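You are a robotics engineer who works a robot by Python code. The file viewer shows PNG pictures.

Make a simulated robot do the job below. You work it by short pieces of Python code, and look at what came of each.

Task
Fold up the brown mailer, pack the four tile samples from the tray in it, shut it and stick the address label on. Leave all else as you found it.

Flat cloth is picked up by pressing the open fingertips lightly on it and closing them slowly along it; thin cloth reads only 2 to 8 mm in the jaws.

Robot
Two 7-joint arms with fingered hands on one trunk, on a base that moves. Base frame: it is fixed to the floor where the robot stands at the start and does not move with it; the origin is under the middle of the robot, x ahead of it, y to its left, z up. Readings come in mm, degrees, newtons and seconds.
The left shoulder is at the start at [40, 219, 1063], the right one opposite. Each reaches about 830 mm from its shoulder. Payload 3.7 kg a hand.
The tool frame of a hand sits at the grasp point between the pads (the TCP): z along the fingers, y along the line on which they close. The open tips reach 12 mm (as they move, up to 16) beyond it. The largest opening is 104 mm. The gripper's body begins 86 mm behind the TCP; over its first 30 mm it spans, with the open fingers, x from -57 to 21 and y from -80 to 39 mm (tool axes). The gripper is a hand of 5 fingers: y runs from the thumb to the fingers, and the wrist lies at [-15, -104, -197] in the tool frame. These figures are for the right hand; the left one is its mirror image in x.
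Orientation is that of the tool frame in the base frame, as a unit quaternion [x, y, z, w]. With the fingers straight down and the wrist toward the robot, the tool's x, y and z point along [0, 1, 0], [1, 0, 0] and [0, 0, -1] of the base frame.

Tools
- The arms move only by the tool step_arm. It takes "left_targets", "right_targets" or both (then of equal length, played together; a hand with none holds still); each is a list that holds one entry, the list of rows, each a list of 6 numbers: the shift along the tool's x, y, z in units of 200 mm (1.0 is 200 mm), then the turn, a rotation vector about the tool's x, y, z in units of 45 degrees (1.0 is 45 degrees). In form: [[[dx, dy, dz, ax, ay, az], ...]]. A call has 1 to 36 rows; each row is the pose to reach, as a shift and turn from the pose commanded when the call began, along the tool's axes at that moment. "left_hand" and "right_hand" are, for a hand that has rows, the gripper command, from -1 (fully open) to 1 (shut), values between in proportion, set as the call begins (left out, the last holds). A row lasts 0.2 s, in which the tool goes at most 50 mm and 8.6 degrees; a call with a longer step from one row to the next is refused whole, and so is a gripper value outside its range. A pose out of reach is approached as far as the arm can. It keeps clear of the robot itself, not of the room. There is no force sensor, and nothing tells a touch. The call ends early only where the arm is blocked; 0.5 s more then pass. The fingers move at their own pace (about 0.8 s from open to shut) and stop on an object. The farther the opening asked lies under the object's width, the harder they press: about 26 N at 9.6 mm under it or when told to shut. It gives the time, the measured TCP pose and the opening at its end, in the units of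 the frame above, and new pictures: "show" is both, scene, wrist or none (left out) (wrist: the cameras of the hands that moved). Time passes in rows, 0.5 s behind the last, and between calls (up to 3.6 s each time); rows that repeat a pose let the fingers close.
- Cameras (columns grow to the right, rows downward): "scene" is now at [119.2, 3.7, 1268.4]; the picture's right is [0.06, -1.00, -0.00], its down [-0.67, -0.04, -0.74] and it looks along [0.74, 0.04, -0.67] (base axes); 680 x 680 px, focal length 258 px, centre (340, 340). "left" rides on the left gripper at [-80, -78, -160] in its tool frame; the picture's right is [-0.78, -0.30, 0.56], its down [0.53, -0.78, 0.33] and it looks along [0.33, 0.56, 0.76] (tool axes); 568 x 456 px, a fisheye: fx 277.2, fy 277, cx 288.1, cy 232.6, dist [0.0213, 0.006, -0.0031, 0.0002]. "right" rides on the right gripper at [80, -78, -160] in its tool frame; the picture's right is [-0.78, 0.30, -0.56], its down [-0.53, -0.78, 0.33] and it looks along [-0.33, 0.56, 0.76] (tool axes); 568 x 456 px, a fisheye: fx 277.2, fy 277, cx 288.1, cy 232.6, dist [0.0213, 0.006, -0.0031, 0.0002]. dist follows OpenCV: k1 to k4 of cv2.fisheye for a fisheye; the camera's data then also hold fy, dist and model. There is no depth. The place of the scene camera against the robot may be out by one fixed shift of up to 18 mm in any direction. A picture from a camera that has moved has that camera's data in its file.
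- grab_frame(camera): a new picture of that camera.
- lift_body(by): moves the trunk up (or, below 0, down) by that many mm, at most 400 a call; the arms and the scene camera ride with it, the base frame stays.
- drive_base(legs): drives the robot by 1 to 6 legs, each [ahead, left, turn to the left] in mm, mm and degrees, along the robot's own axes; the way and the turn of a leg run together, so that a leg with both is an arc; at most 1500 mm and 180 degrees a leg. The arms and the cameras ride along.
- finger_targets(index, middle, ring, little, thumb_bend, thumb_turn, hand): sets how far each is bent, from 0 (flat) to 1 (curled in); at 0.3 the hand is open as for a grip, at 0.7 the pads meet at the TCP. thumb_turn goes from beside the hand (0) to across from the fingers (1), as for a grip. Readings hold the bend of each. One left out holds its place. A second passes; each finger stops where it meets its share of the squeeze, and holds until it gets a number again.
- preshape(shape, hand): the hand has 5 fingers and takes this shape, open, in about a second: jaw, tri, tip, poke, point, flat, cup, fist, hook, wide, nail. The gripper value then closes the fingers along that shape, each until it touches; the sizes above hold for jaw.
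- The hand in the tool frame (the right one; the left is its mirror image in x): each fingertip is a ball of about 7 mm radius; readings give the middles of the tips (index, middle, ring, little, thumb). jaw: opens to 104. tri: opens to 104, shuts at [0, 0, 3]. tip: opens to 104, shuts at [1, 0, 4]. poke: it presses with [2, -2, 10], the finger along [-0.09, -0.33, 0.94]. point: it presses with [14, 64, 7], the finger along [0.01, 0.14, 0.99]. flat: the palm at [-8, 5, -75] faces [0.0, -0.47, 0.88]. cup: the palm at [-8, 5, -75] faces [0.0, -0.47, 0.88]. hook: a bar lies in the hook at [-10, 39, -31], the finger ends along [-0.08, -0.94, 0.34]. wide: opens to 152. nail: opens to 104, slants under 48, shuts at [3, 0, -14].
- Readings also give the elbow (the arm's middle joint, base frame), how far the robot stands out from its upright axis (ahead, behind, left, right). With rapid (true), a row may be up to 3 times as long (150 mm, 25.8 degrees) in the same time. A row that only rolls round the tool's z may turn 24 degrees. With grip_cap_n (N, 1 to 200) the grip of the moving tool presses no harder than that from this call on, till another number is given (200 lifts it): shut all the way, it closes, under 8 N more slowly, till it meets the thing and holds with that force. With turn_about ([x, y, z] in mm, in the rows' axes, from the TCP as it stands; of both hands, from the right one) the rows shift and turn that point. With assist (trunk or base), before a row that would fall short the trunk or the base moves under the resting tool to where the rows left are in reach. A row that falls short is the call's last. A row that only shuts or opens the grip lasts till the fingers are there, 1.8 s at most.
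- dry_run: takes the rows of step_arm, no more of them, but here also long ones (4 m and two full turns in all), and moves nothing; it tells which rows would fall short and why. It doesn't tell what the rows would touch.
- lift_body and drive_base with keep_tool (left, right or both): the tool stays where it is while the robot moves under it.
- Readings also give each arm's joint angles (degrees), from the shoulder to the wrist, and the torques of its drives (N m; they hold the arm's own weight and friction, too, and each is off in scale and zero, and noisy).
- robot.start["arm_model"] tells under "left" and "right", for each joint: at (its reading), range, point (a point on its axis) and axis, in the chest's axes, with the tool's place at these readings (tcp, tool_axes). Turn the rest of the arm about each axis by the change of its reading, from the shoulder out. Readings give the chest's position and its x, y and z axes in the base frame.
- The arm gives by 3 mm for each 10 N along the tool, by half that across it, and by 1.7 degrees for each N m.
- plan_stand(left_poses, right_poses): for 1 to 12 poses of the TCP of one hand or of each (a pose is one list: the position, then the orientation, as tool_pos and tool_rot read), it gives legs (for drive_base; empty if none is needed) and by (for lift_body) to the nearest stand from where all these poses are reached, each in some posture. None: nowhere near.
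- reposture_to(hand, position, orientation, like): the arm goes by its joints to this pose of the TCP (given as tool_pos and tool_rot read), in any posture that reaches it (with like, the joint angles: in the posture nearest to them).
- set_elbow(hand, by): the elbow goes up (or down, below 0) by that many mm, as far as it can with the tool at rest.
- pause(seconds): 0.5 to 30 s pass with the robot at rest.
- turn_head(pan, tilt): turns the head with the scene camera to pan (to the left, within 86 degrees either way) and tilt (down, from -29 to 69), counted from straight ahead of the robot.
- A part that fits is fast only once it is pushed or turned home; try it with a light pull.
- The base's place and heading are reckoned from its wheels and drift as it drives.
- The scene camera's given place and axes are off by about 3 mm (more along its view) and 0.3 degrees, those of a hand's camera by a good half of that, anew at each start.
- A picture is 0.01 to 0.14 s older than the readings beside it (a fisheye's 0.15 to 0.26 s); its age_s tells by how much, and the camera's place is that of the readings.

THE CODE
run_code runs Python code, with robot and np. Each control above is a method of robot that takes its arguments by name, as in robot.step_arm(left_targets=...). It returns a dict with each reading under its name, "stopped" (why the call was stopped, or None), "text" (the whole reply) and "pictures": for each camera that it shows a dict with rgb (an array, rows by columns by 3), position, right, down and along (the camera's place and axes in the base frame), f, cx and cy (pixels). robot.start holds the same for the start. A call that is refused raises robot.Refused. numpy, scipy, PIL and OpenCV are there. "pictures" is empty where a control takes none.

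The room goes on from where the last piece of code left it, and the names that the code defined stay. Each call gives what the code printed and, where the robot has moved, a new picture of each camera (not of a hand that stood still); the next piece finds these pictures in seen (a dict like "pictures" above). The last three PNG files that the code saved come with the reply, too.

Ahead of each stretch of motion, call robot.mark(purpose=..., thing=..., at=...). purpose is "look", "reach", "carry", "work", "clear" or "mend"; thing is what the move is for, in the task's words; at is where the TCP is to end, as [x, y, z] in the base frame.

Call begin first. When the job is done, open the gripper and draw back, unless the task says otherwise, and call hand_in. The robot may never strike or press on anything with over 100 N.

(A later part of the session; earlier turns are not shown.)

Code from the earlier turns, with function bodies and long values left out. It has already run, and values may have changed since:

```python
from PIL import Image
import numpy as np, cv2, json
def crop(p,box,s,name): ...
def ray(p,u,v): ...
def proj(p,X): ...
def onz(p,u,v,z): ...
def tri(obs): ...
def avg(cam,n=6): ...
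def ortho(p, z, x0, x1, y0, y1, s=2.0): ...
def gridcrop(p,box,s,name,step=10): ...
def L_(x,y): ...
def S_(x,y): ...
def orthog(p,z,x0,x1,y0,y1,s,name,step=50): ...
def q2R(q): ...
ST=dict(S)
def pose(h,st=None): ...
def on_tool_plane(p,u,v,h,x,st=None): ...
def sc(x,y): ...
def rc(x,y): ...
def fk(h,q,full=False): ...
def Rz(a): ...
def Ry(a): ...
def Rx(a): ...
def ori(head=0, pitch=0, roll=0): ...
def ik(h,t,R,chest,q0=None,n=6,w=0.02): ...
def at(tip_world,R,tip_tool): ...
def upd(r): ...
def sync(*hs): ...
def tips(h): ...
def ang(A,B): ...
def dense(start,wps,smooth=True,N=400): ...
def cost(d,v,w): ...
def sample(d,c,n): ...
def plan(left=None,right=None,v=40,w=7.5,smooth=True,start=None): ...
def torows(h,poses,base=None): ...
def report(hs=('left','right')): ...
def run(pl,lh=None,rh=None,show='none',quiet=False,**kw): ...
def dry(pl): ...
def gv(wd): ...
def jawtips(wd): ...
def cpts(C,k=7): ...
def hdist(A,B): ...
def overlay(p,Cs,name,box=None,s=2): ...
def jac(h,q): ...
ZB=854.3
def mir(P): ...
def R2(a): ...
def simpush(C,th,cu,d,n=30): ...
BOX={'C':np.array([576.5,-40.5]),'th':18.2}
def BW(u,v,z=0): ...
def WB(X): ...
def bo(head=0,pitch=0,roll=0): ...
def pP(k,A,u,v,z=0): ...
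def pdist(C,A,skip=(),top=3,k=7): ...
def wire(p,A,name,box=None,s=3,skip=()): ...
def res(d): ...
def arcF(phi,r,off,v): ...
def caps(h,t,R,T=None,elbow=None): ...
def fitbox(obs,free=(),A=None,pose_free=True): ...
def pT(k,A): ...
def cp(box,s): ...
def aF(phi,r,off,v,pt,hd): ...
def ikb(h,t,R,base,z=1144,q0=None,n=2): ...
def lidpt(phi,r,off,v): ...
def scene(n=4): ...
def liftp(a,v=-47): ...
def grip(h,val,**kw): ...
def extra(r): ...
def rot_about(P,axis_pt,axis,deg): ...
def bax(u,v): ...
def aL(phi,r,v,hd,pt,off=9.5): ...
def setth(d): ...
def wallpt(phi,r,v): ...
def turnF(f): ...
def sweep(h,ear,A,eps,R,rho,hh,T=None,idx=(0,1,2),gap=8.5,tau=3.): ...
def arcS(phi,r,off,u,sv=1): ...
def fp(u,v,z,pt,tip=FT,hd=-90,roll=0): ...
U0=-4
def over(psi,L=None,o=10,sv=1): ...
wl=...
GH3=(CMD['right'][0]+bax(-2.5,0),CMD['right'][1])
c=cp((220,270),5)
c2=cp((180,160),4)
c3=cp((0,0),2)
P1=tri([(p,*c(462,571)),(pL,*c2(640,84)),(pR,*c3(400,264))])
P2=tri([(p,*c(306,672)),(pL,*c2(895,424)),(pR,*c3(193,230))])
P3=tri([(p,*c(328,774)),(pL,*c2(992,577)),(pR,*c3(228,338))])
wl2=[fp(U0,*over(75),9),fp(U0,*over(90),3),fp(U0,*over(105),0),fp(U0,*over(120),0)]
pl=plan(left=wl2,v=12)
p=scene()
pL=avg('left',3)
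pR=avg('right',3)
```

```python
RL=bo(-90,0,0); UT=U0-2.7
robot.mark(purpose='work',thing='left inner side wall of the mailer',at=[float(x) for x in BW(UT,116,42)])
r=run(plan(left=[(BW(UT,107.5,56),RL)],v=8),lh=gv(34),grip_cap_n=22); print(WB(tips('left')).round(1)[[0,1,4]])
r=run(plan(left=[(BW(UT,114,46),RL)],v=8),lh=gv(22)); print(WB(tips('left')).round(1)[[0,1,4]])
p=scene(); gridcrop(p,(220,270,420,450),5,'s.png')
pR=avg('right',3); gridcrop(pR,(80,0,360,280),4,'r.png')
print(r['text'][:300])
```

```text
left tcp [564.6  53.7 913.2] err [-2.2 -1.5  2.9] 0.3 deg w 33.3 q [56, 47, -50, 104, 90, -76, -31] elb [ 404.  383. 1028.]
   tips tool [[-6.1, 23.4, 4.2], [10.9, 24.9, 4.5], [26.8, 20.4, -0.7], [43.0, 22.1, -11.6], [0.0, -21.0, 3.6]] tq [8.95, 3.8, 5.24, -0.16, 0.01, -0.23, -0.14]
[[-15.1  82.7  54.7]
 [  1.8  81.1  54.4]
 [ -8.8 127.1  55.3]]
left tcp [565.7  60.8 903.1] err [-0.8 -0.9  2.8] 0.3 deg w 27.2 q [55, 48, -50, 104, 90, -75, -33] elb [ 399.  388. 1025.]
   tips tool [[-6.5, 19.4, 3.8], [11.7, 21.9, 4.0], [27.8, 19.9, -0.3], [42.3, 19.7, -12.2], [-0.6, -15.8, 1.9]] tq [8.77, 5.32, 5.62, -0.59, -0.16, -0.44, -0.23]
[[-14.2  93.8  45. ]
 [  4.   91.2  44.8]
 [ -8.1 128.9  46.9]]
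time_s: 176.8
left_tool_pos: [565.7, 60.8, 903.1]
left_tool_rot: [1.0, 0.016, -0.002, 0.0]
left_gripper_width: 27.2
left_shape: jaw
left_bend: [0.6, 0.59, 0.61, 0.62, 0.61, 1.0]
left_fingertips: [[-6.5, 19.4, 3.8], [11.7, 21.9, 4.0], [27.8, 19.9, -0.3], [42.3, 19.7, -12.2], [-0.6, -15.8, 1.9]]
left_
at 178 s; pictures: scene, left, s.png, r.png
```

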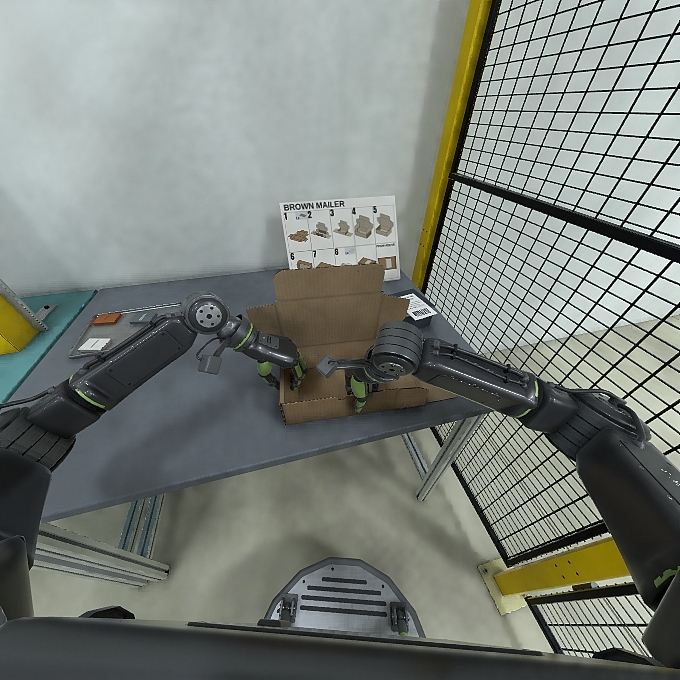

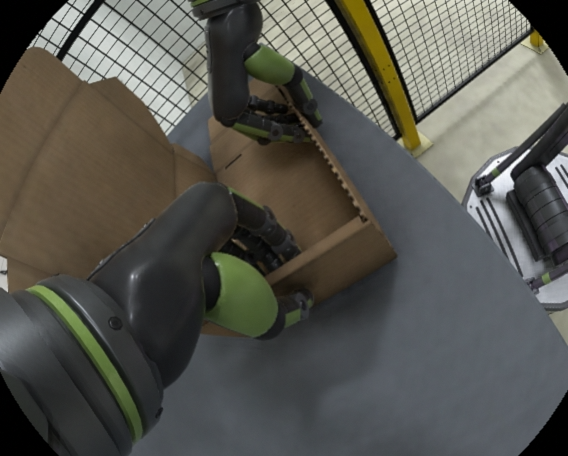

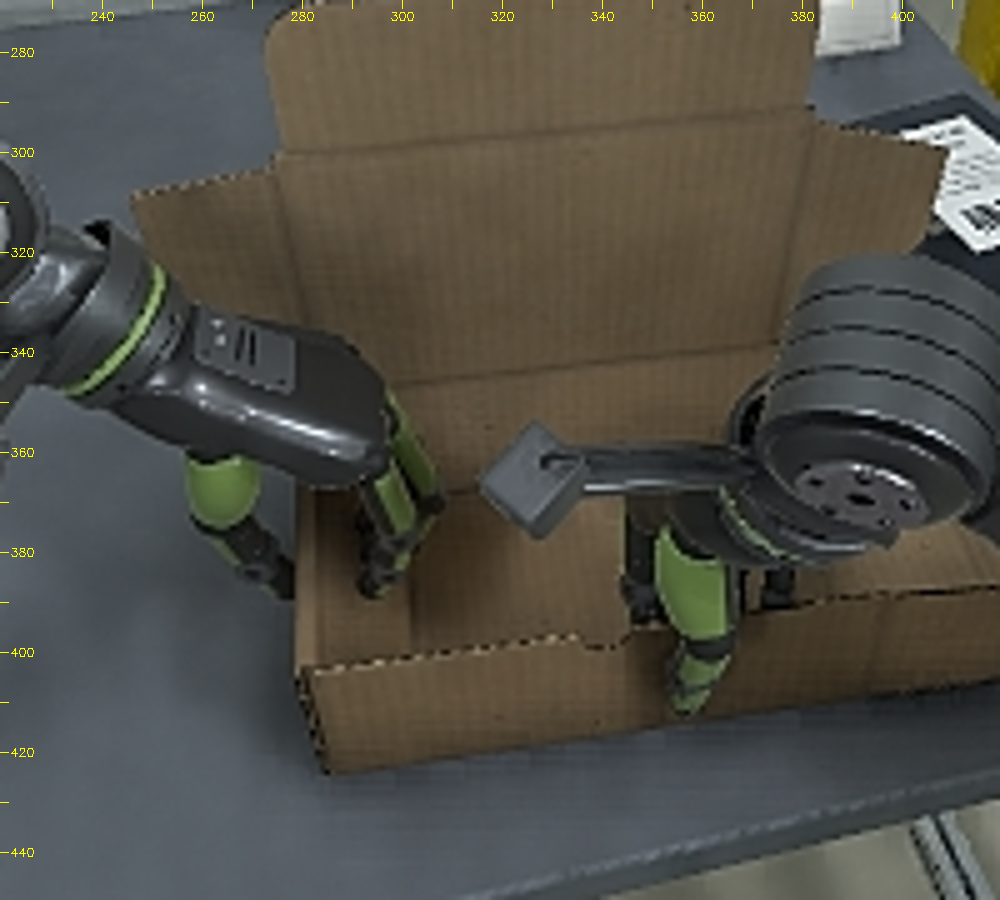

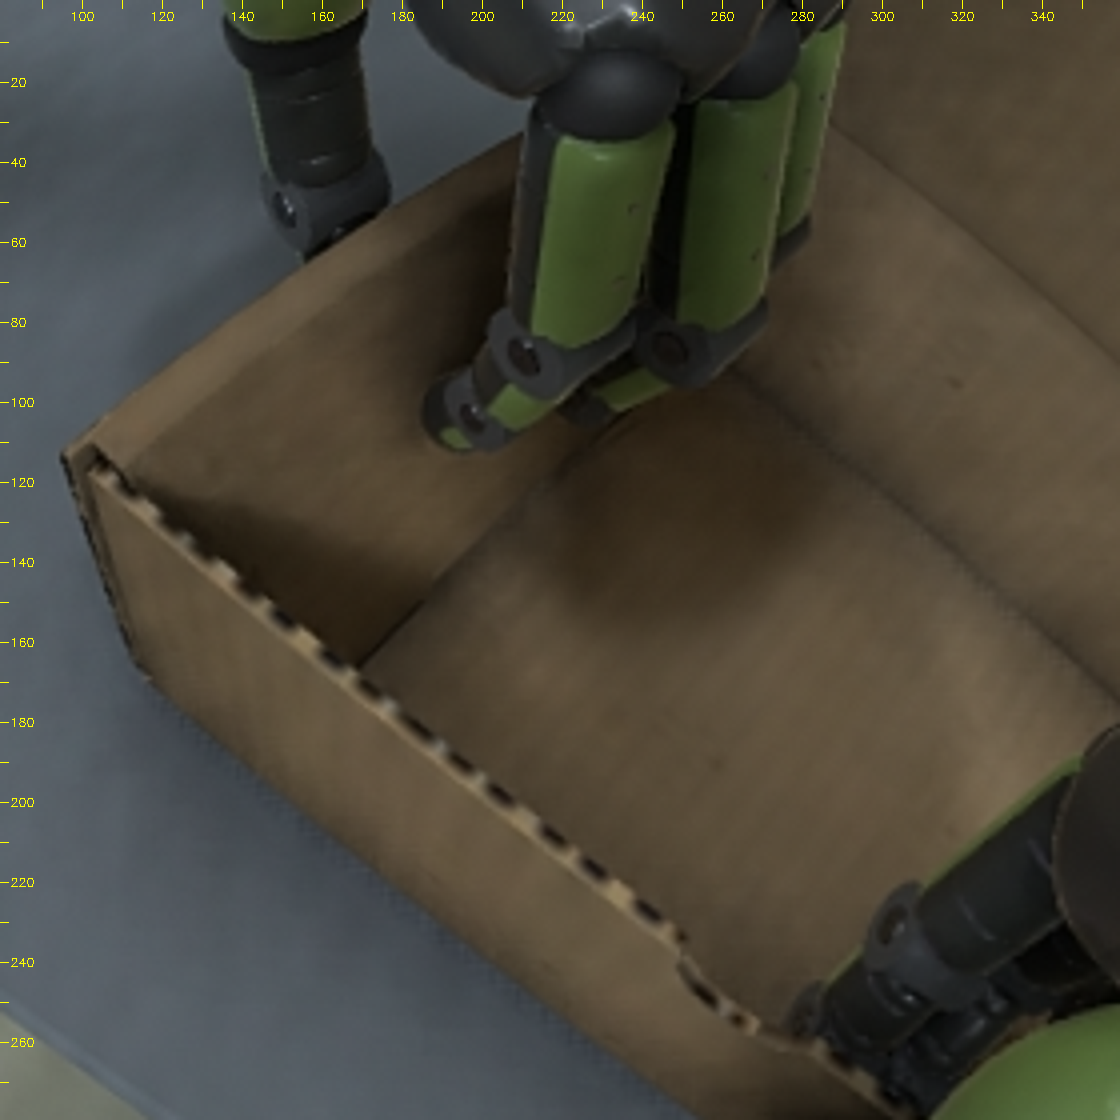

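```python
r=run(plan(left=[(BW(UT,116.5,44),RL)]*1,v=8),lh=1,grip_cap_n=200); print(WB(tips('left')).round(1)[[0,1,4]])
print(extra(r)); 
import re
print([l for l in r['text'].split('\n') if 'click' in l.lower() or 'hear' in l.lower() or 'sound' in l.lower()])
r2=upd(robot.grab_frame(camera='right')); print([l for l in r2['text'].split('\n') if 'click' in l.lower()])
report()
p=scene(); gridcrop(p,(220,270,420,450),5,'s.png')
pR=avg('right',3); gridcrop(pR,(80,0,360,280),4,'r.png')
```

```text
left tcp [565.2  62.4 900.1] err [-1.2 -1.8  1.8] 0.4 deg w 21.1 q [54, 48, -50, 104, 90, -75, -33] elb [ 398.  387. 1023.]
   tips tool [[-5.4, 17.0, 3.7], [10.5, 18.6, 3.3], [28.0, 16.3, -0.5], [41.8, 16.0, -11.9], [-1.2, -11.7, 1.1]] tq [8.86, 6.02, 5.91, -0.58, -0.22, -0.43, -0.22]
[[-13.5  97.8  42.2]
 [  2.4  96.1  42.5]
 [ -9.2 126.5  44.7]]
{"left joints allow a turn about the tool's z of": [150.0, -180.0]}
[]
[]
left tcp [565.2  62.4 900.1] err [-1.2 -1.8  1.8] 0.4 deg w 21.1 q [54, 48, -50, 104, 90, -75, -33] elb [ 398.  387. 1023.]
   tips tool [[-5.4, 17.0, 3.7], [10.5, 18.6, 3.3], [28.0, 16.3, -0.5], [41.8, 16.0, -11.9], [-1.2, -11.7, 1.1]] tq [8.86, 6.02, 5.91, -0.58, -0.22, -0.43, -0.22]
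right tcp [507.8 -87.3 883.6] err [2.7 2.4 5.3] 0.5 deg w 0.0 q [64, 24, -69, 112, 52, -90, 59] elb [ 338. -390. 1021.]
   tips tool [[6.0, 4.9, 4.3], [-10.8, 3.1, 3.8], [-26.9, -0.1, -1.1], [-43.9, 0.7, -11.8], [0.8, -10.0, 2.0]] tq [8.24, 1.04, 3.09, 2.15, 0.17, -0.56, -0.17]
at 178 s; pictures: scene, s.png, r.png
```

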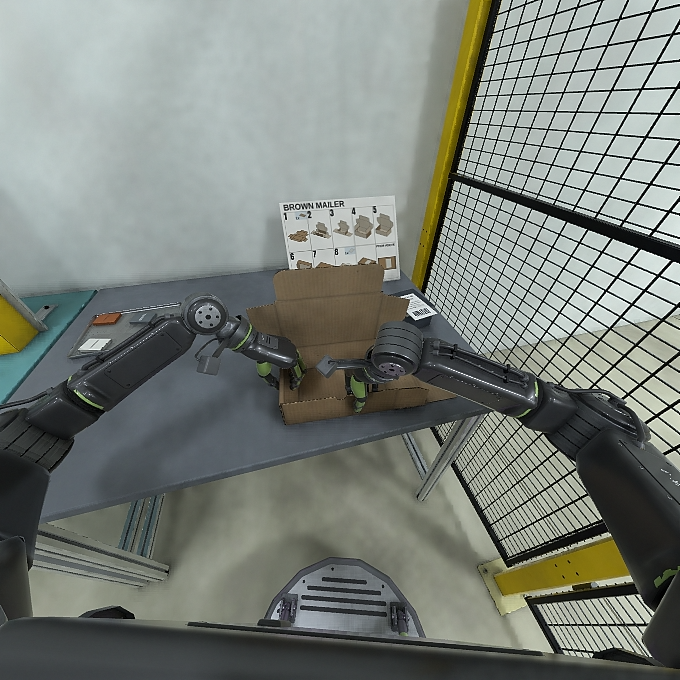

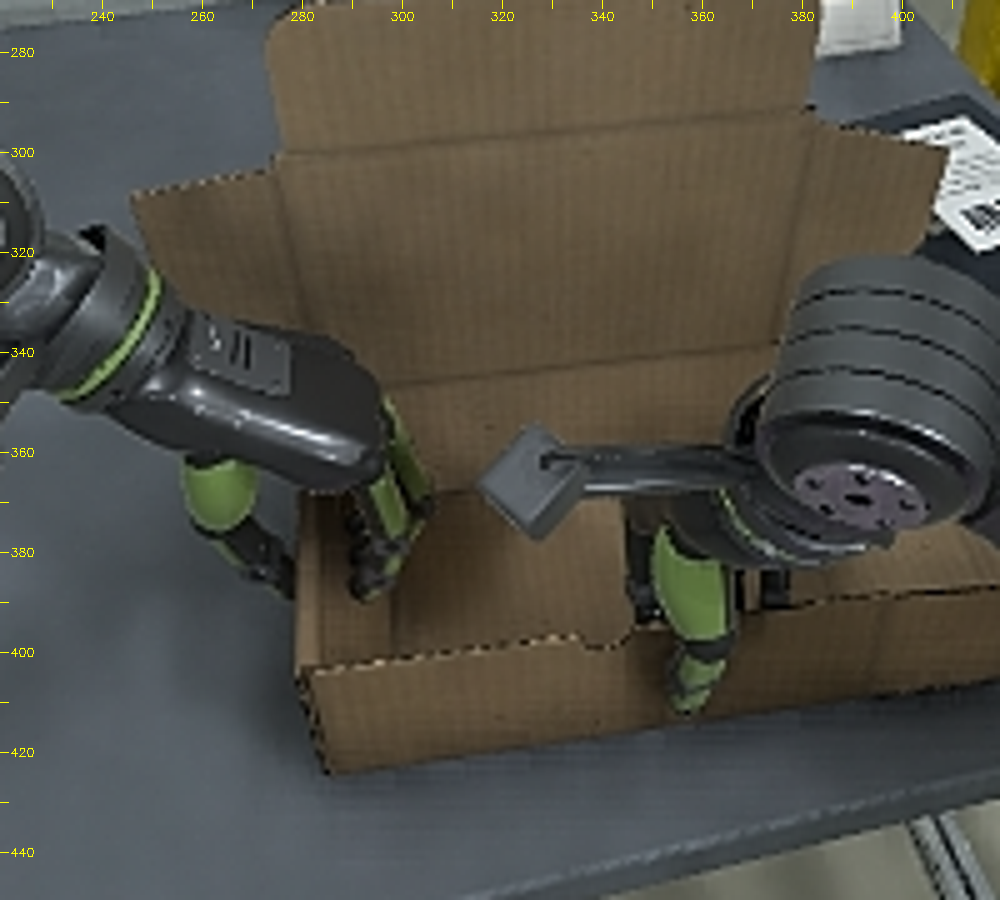

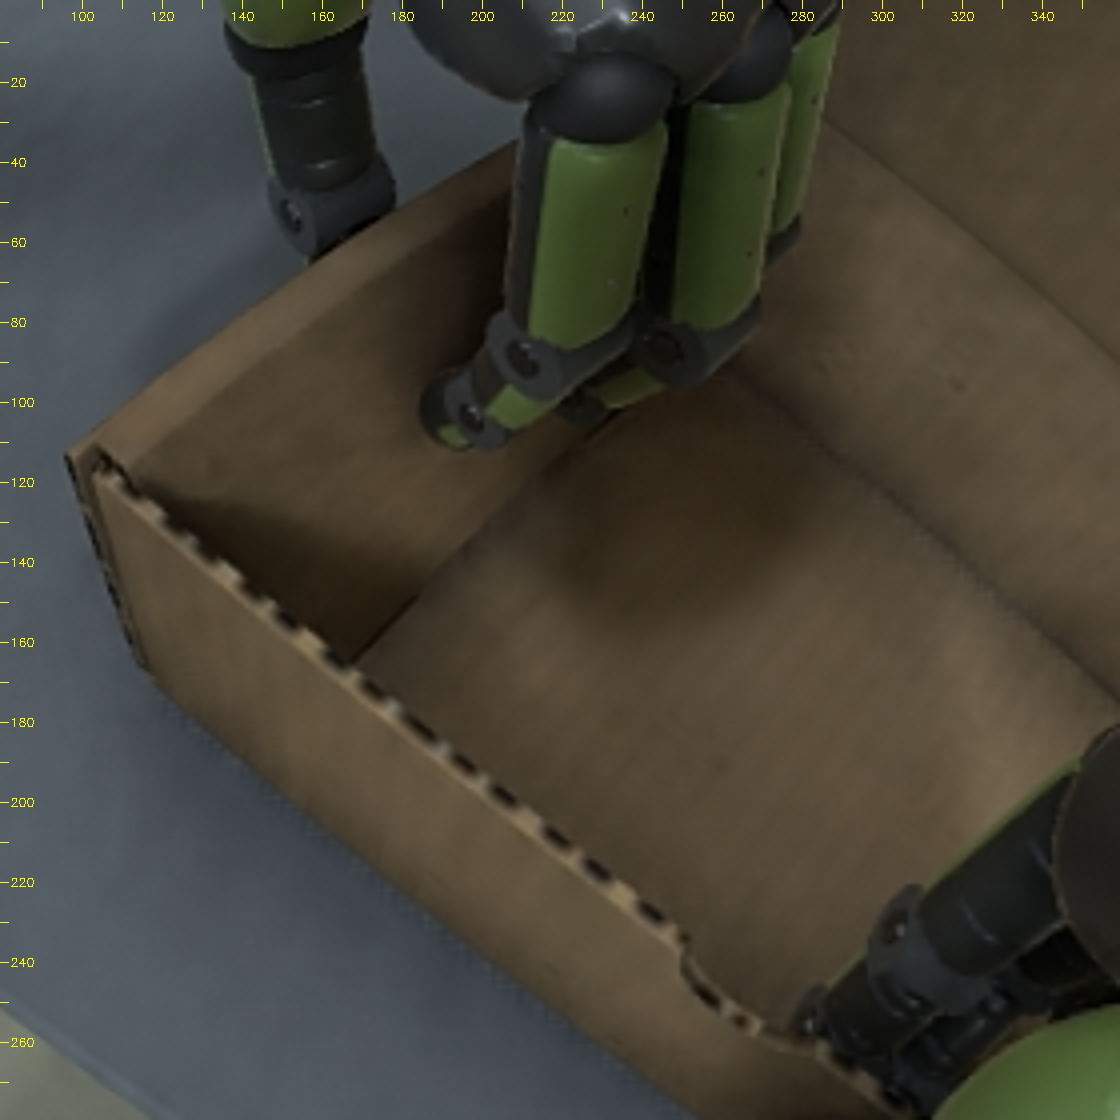

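```python
r=upd(robot.grab_frame(camera='right')); print(r['text'][:1800]); report()
print(WB(tips('left')).round(1))
pR=avg('right',3); gridcrop(pR,(80,0,360,280),4,'r.png')
pL=avg('left',3); gridcrop(pL,(180,120,480,400),4,'l.png')
```

```text
taken
left tcp [565.2  62.4 900.1] err [-1.2 -1.8  1.8] 0.4 deg w 21.1 q [54, 48, -50, 104, 90, -75, -33] elb [ 398.  387. 1023.]
   tips tool [[-5.4, 17.0, 3.7], [10.5, 18.6, 3.3], [28.0, 16.3, -0.5], [41.8, 16.0, -11.9], [-1.2, -11.7, 1.1]] tq [8.86, 6.02, 5.91, -0.58, -0.22, -0.43, -0.22]
right tcp [507.8 -87.3 883.6] err [2.7 2.4 5.3] 0.5 deg w 0.0 q [64, 24, -69, 112, 52, -90, 59] elb [ 338. -390. 1021.]
   tips tool [[6.0, 4.9, 4.3], [-10.8, 3.1, 3.8], [-26.9, -0.1, -1.1], [-43.9, 0.7, -11.8], [0.8, -10.0, 2.0]] tq [8.24, 1.04, 3.09, 2.15, 0.17, -0.56, -0.17]
[[-13.5  97.8  42.2]
 [  2.4  96.1  42.5]
 [ 19.9  98.3  46.2]
 [ 33.8  98.6  57.6]
 [ -9.2 126.5  44.7]]
at 178 s; pictures: r.png, l.png
```

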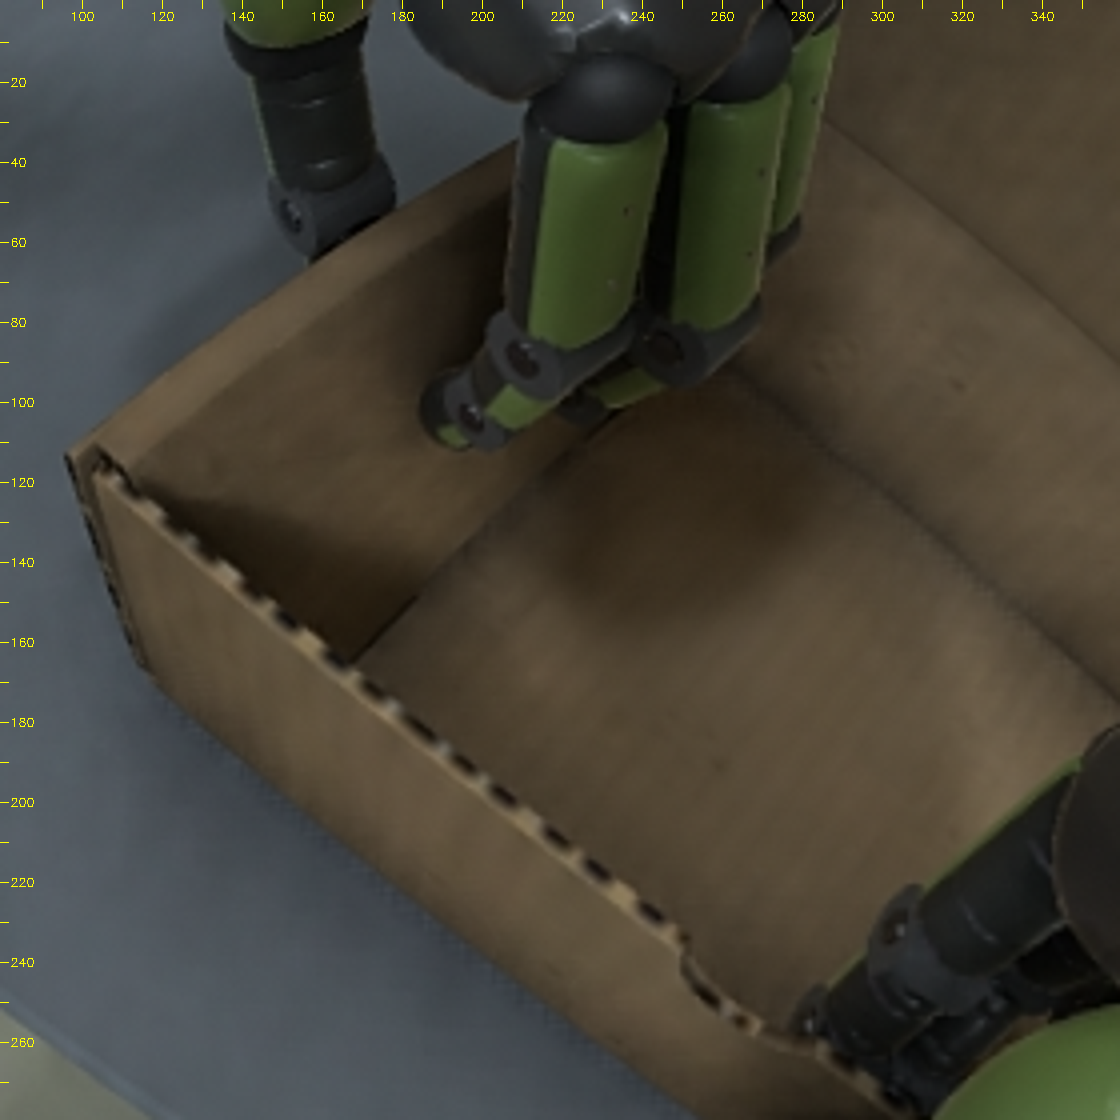

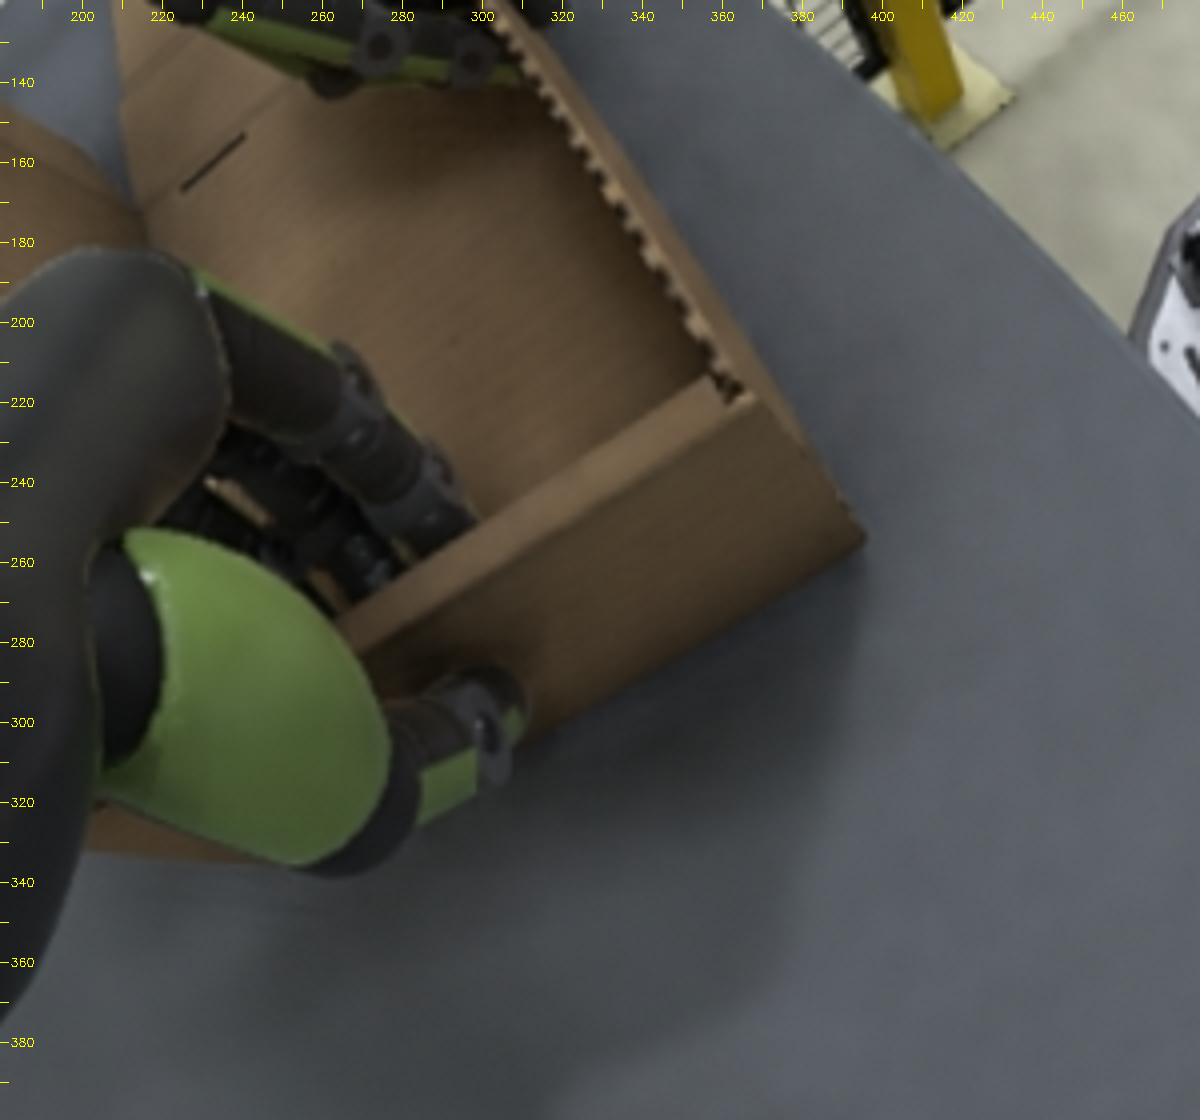

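```python
pR=avg('right',8); pL=avg('left',8); p=scene(8)
def enh(pic,box,s,name,g=0.6):
    q=dict(pic); a=pic['rgb'].astype(float); sub=a[box[1]:box[3],box[0]:box[2]]; lo,hi=np.percentile(sub,[0.5,99.5]); q['rgb']=(np.clip((a-lo)/(hi-lo),0,1)**g*255).astype(np.uint8); gridcrop(q,box,s,name)
enh(pR,(85,70,255,190),7,'r.png')
enh(pL,(330,195,410,265),12,'l.png')
enh(p,(270,335,330,430),10,'s.png')
print('tab end',WB(onz(pR,184.5,149.3,ZB)), 'back tab', WB(onz(pR,235,102.5,ZB)))
print('back crease',WB(onz(pR,*cp((80,0),4)(900,500),ZB)),WB(onz(pR,*cp((80,0),4)(1100,685),ZB)))
```

```text
tab end [-27.10050987  88.95184549   0.        ] back tab [42.70594233 89.76778583  0.        ]
back crease [77.63647349 26.15338404  0.        ] [ 76.484742   -44.04674885   0.        ]
at 178 s; pictures: r.png, l.png, s.png
```

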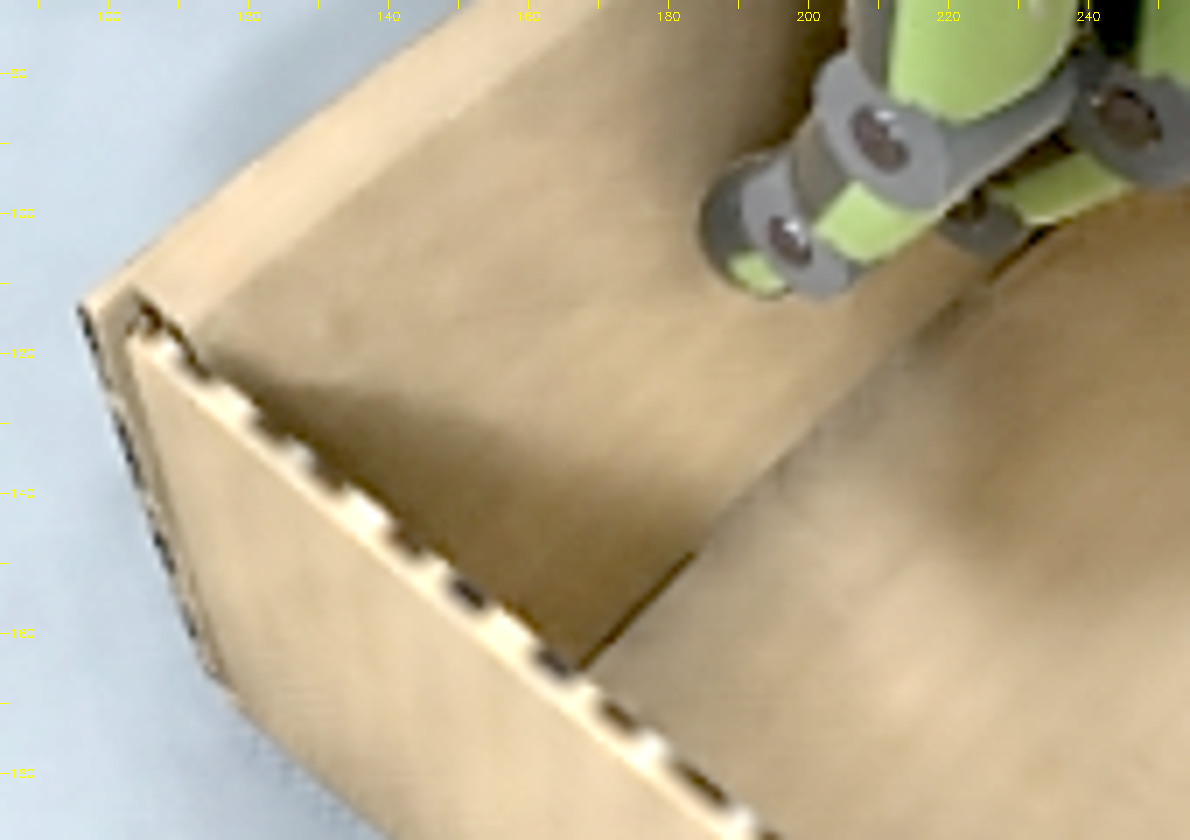

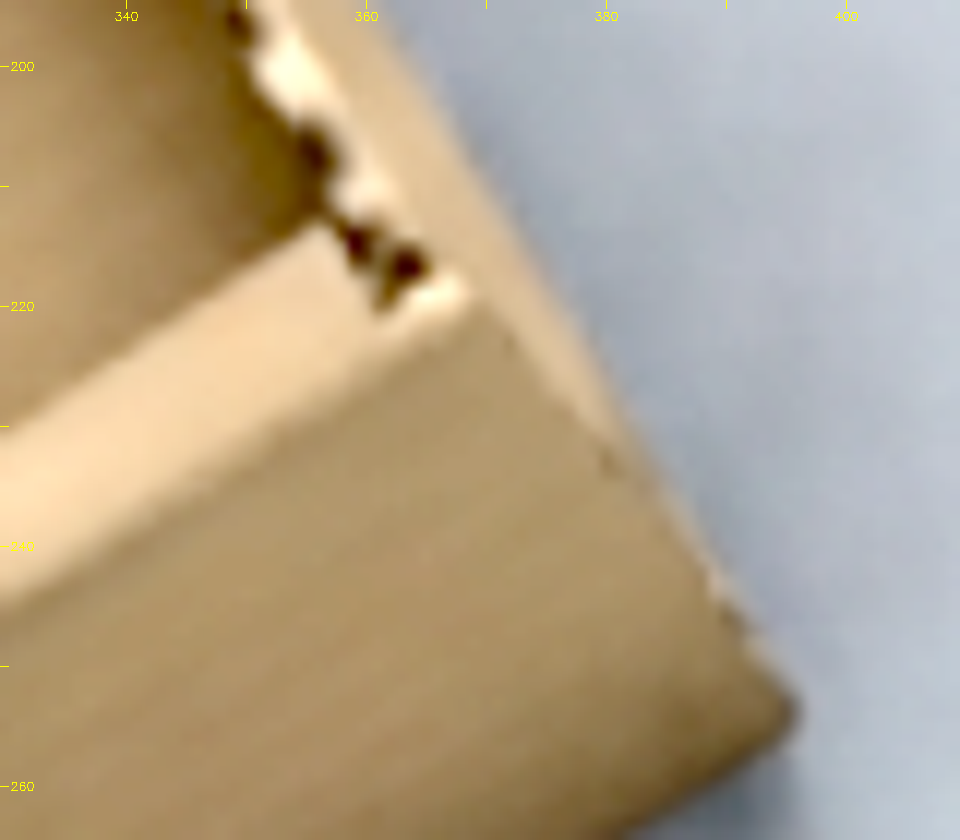

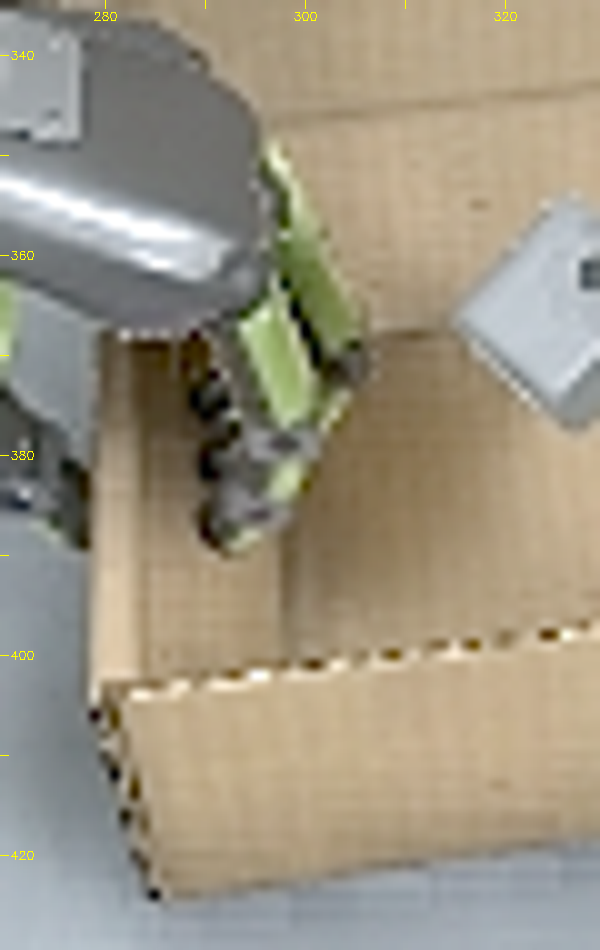

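```python
def lineu(obs):
    # line along u: each (pic,px,py) gives a ray; solve for v,z
    A=[];b=[]
    for pic,x,y in obs:
        o,d=ray(pic,x,y); o=WB(o); d=np.r_[d[:2]@R2(BOX['th']),d[2]]
        n=np.array([d[2],-d[1]]); n/=np.linalg.norm(n); A.append(n); b.append(n@o[1:])
    A=np.array(A);b=np.array(b); x=np.linalg.lstsq(A,b,rcond=None)[0]; return x.round(1),(A@x-b).round(1)
c=cp((85,70),7); c2=cp((330,195),12); c3=cp((270,335),10)
print('inner edge',lineu([(pR,*c(205,325)),(pR,*c(400,155)),(pL,*c2(0,415)),(pL,*c2(320,220)),(p,*c3(140,600))]))
print('outer edge',lineu([(pR,*c(92,300)),(pR,*c(300,120)),(pL,*c2(0,605)),(pL,*c2(470,305)),(p,*c3(92,600))]))
print('foot',lineu([(pR,*c(800,455)),(pR,*c(860,395)),(p,*c3(282,600)),(p,*c3(282,520))]))
print(WB(pR['position']),WB(pL['position']),WB(p['position']))
```

```text
inner edge (array([112. ,  73.3]), array([-0.8, -0. , -0.6,  0.1,  1.2]))
outer edge (array([120.9,  73.9]), array([-1. , -0.1, -0.5, -0.3,  1.6]))
foot (array([90.8, -2.6]), array([-0.2,  0.2,  0.4, -0.4]))
[-120.52036904   26.00642042  207.5       ] [-87.16329839 194.30230819 205.9       ] [-376.41223523   49.83797616  501.86139514]
at 178 s; pictures: none, as the robot has not moved
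```

```python
robot.mark(purpose='work',thing='left inner side wall of the mailer',at=[float(x) for x in BW(UT,116.5,47)])
r=run(plan(left=[(BW(UT,116.5,47),bo(-90,16,0))],v=8,w=5)); print(WB(tips('left')).round(1)[[0,1,4]]); print(extra(r)); print([l for l in r['text'].split('\n') if 'click' in l.lower()])
pR=avg('right',4); enh(pR,(85,50,285,190),6,'r.png')
p=scene(); enh(p,(250,335,340,430),10,'s.png')
```

```text
left tcp [565.3  65.5 901.6] err [-1.1  1.3  0.3] 0.8 deg w 16.1 q [44, 52, -42, 103, 101, -64, -46] elb [ 365.  414. 1005.]
   tips tool [[-7.2, 15.4, 3.8], [11.3, 17.1, 4.4], [28.0, 16.3, -0.5], [41.8, 16.0, -11.9], [-0.7, -9.9, 0.9]] tq [10.45, 6.15, 7.55, 0.23, 0.36, 0.57, 0.01]
[[-15.1 102.   47.7]
 [  3.4 100.1  47.5]
 [ -8.5 127.2  43.8]]
{"left joints allow a turn about the tool's z of": [150.0, -180.0]}
[]
at 180 s; pictures: scene, left, r.png, s.png
```

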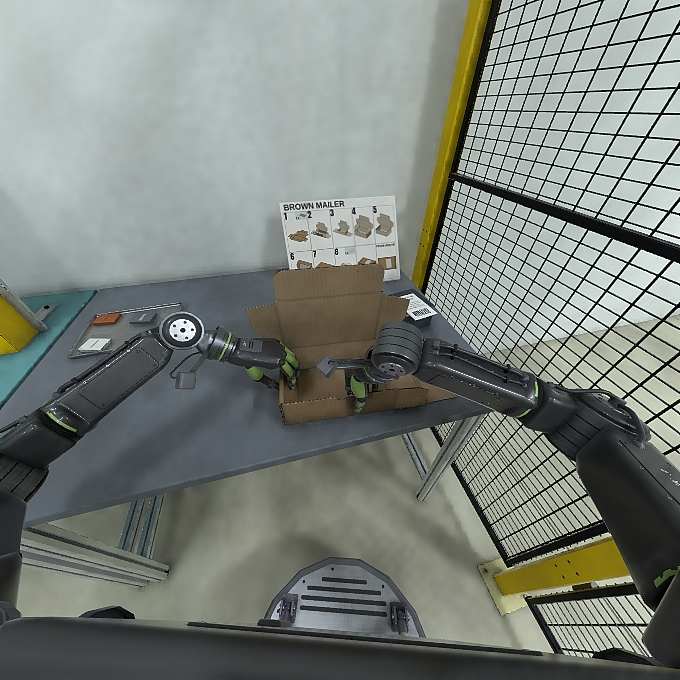

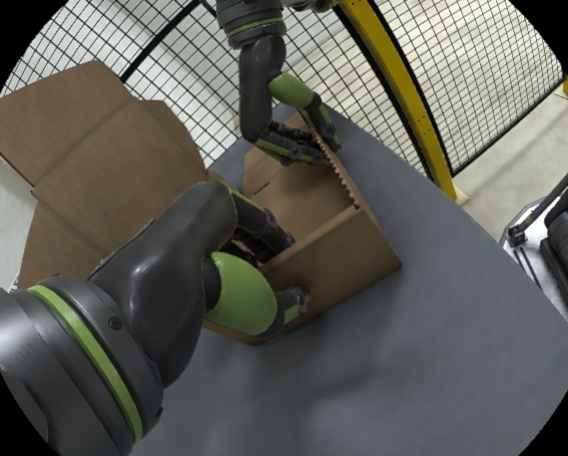

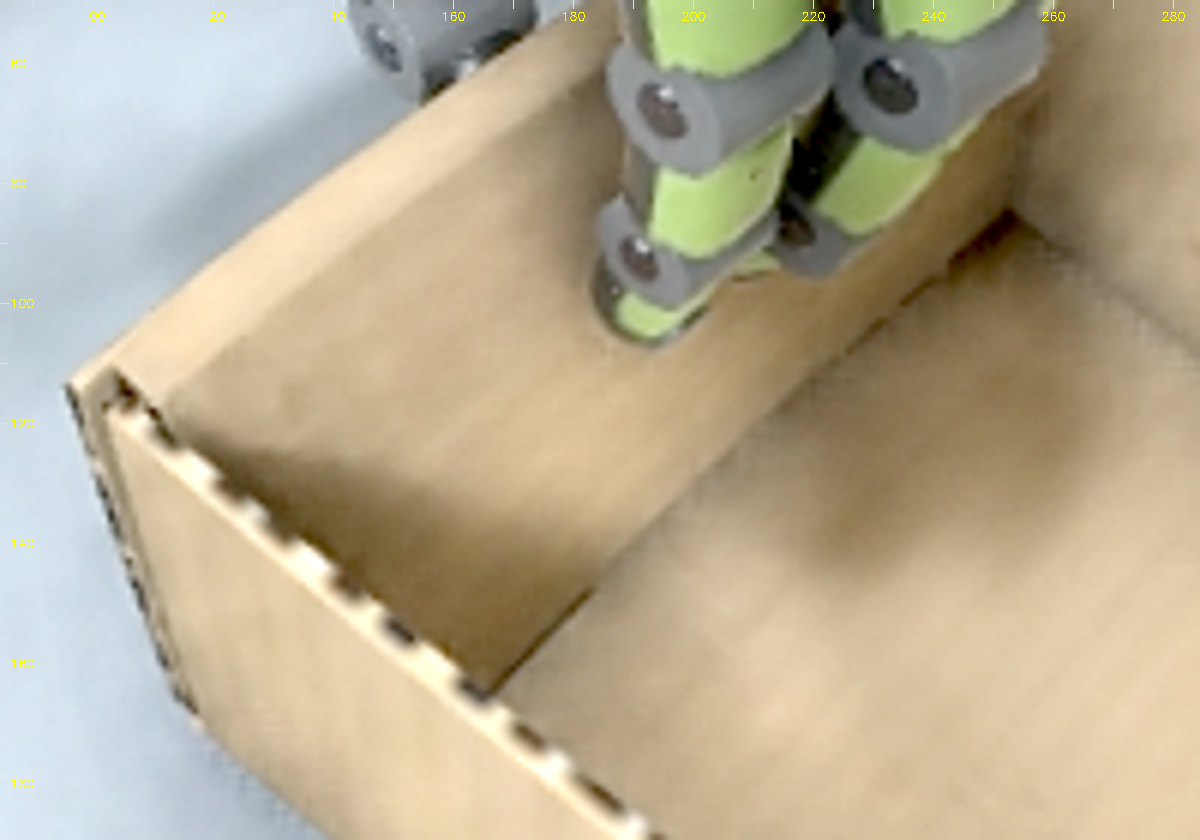

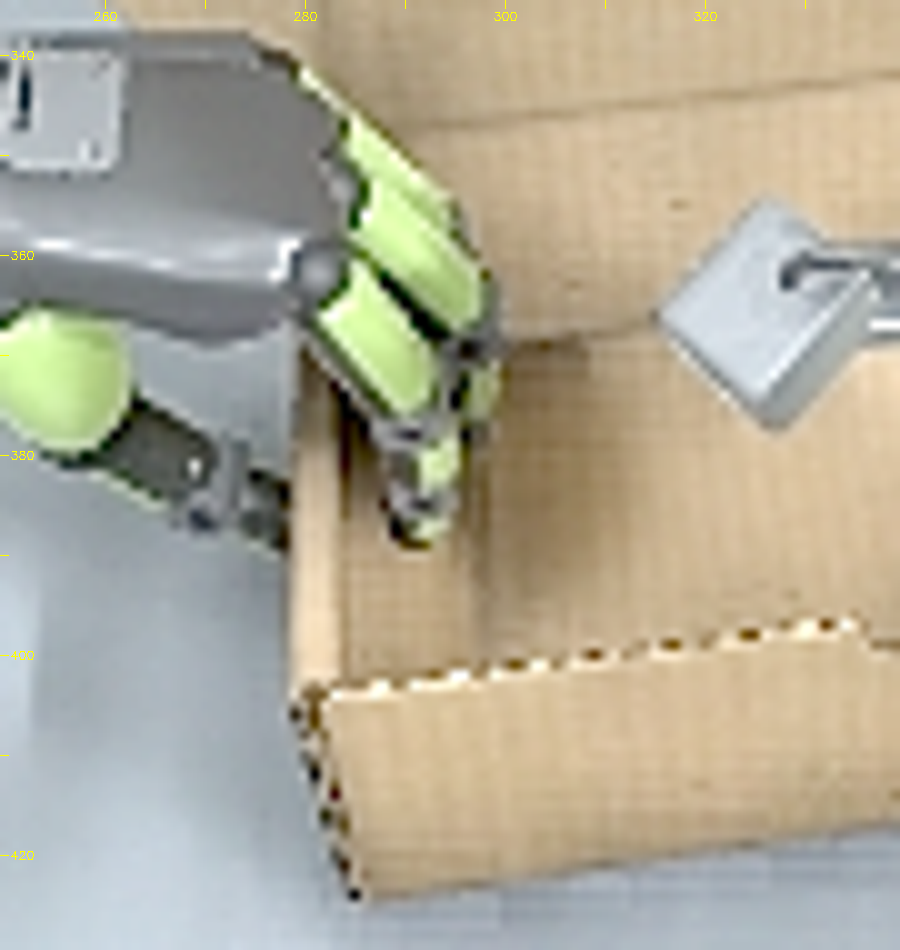

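```python
print(ST['left_bend'],ST['right_bend'])
r=upd(robot.finger_targets(index=.76,middle=.76,ring=.76,thumb_bend=.72,hand='left'))
report(); print(ST['left_bend']); print(WB(tips('left')).round(1)); print(extra(r)); print([l for l in r['text'].split('\n') if 'click' in l.lower()])
pR=avg('right',4); enh(pR,(85,50,285,190),6,'r.png')
p=scene(); enh(p,(250,335,340,430),10,'s.png')
```

```text
[0.63, 0.63, 0.63, 0.66, 0.65, 1.0] [0.7, 0.71, 0.72, 0.72, 0.67, 1.0]
left tcp [564.7  62.8 903.3] err [-1.7 -1.4  2. ] 0.2 deg w 13.5 q [44, 52, -42, 103, 102, -64, -46] elb [ 365.  414. 1005.]
   tips tool [[-7.0, 12.1, 3.7], [10.7, 13.0, 2.9], [27.7, 12.6, -0.5], [42.1, 12.9, -12.9], [-0.3, -14.5, 5.7]] tq [7.61, 8.16, 5.4, -0.91, -0.41, -0.56, -0.13]
right tcp [507.6 -86.9 883.7] err [2.5 2.8 5.4] 0.6 deg w 0.0 q [64, 24, -69, 112, 52, -90, 59] elb [ 338. -391. 1020.]
   tips tool [[6.0, 4.9, 4.3], [-10.8, 3.1, 3.8], [-26.9, -0.1, -1.1], [-43.9, 0.7, -11.8], [0.3, -9.0, 2.1]] tq [8.42, 1.62, 2.5, 1.52, 0.11, -0.82, -0.26]
[0.65, 0.66, 0.67, 0.68, 0.7, 1.0]
[[-15.5 102.5  48.8]
 [  2.2 101.9  49.8]
 [ 19.2 103.1  52.9]
 [ 33.6 106.2  64.8]
 [ -8.8 127.6  39.5]]
{}
[]
at 181 s; pictures: scene, left, r.png, s.png
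```

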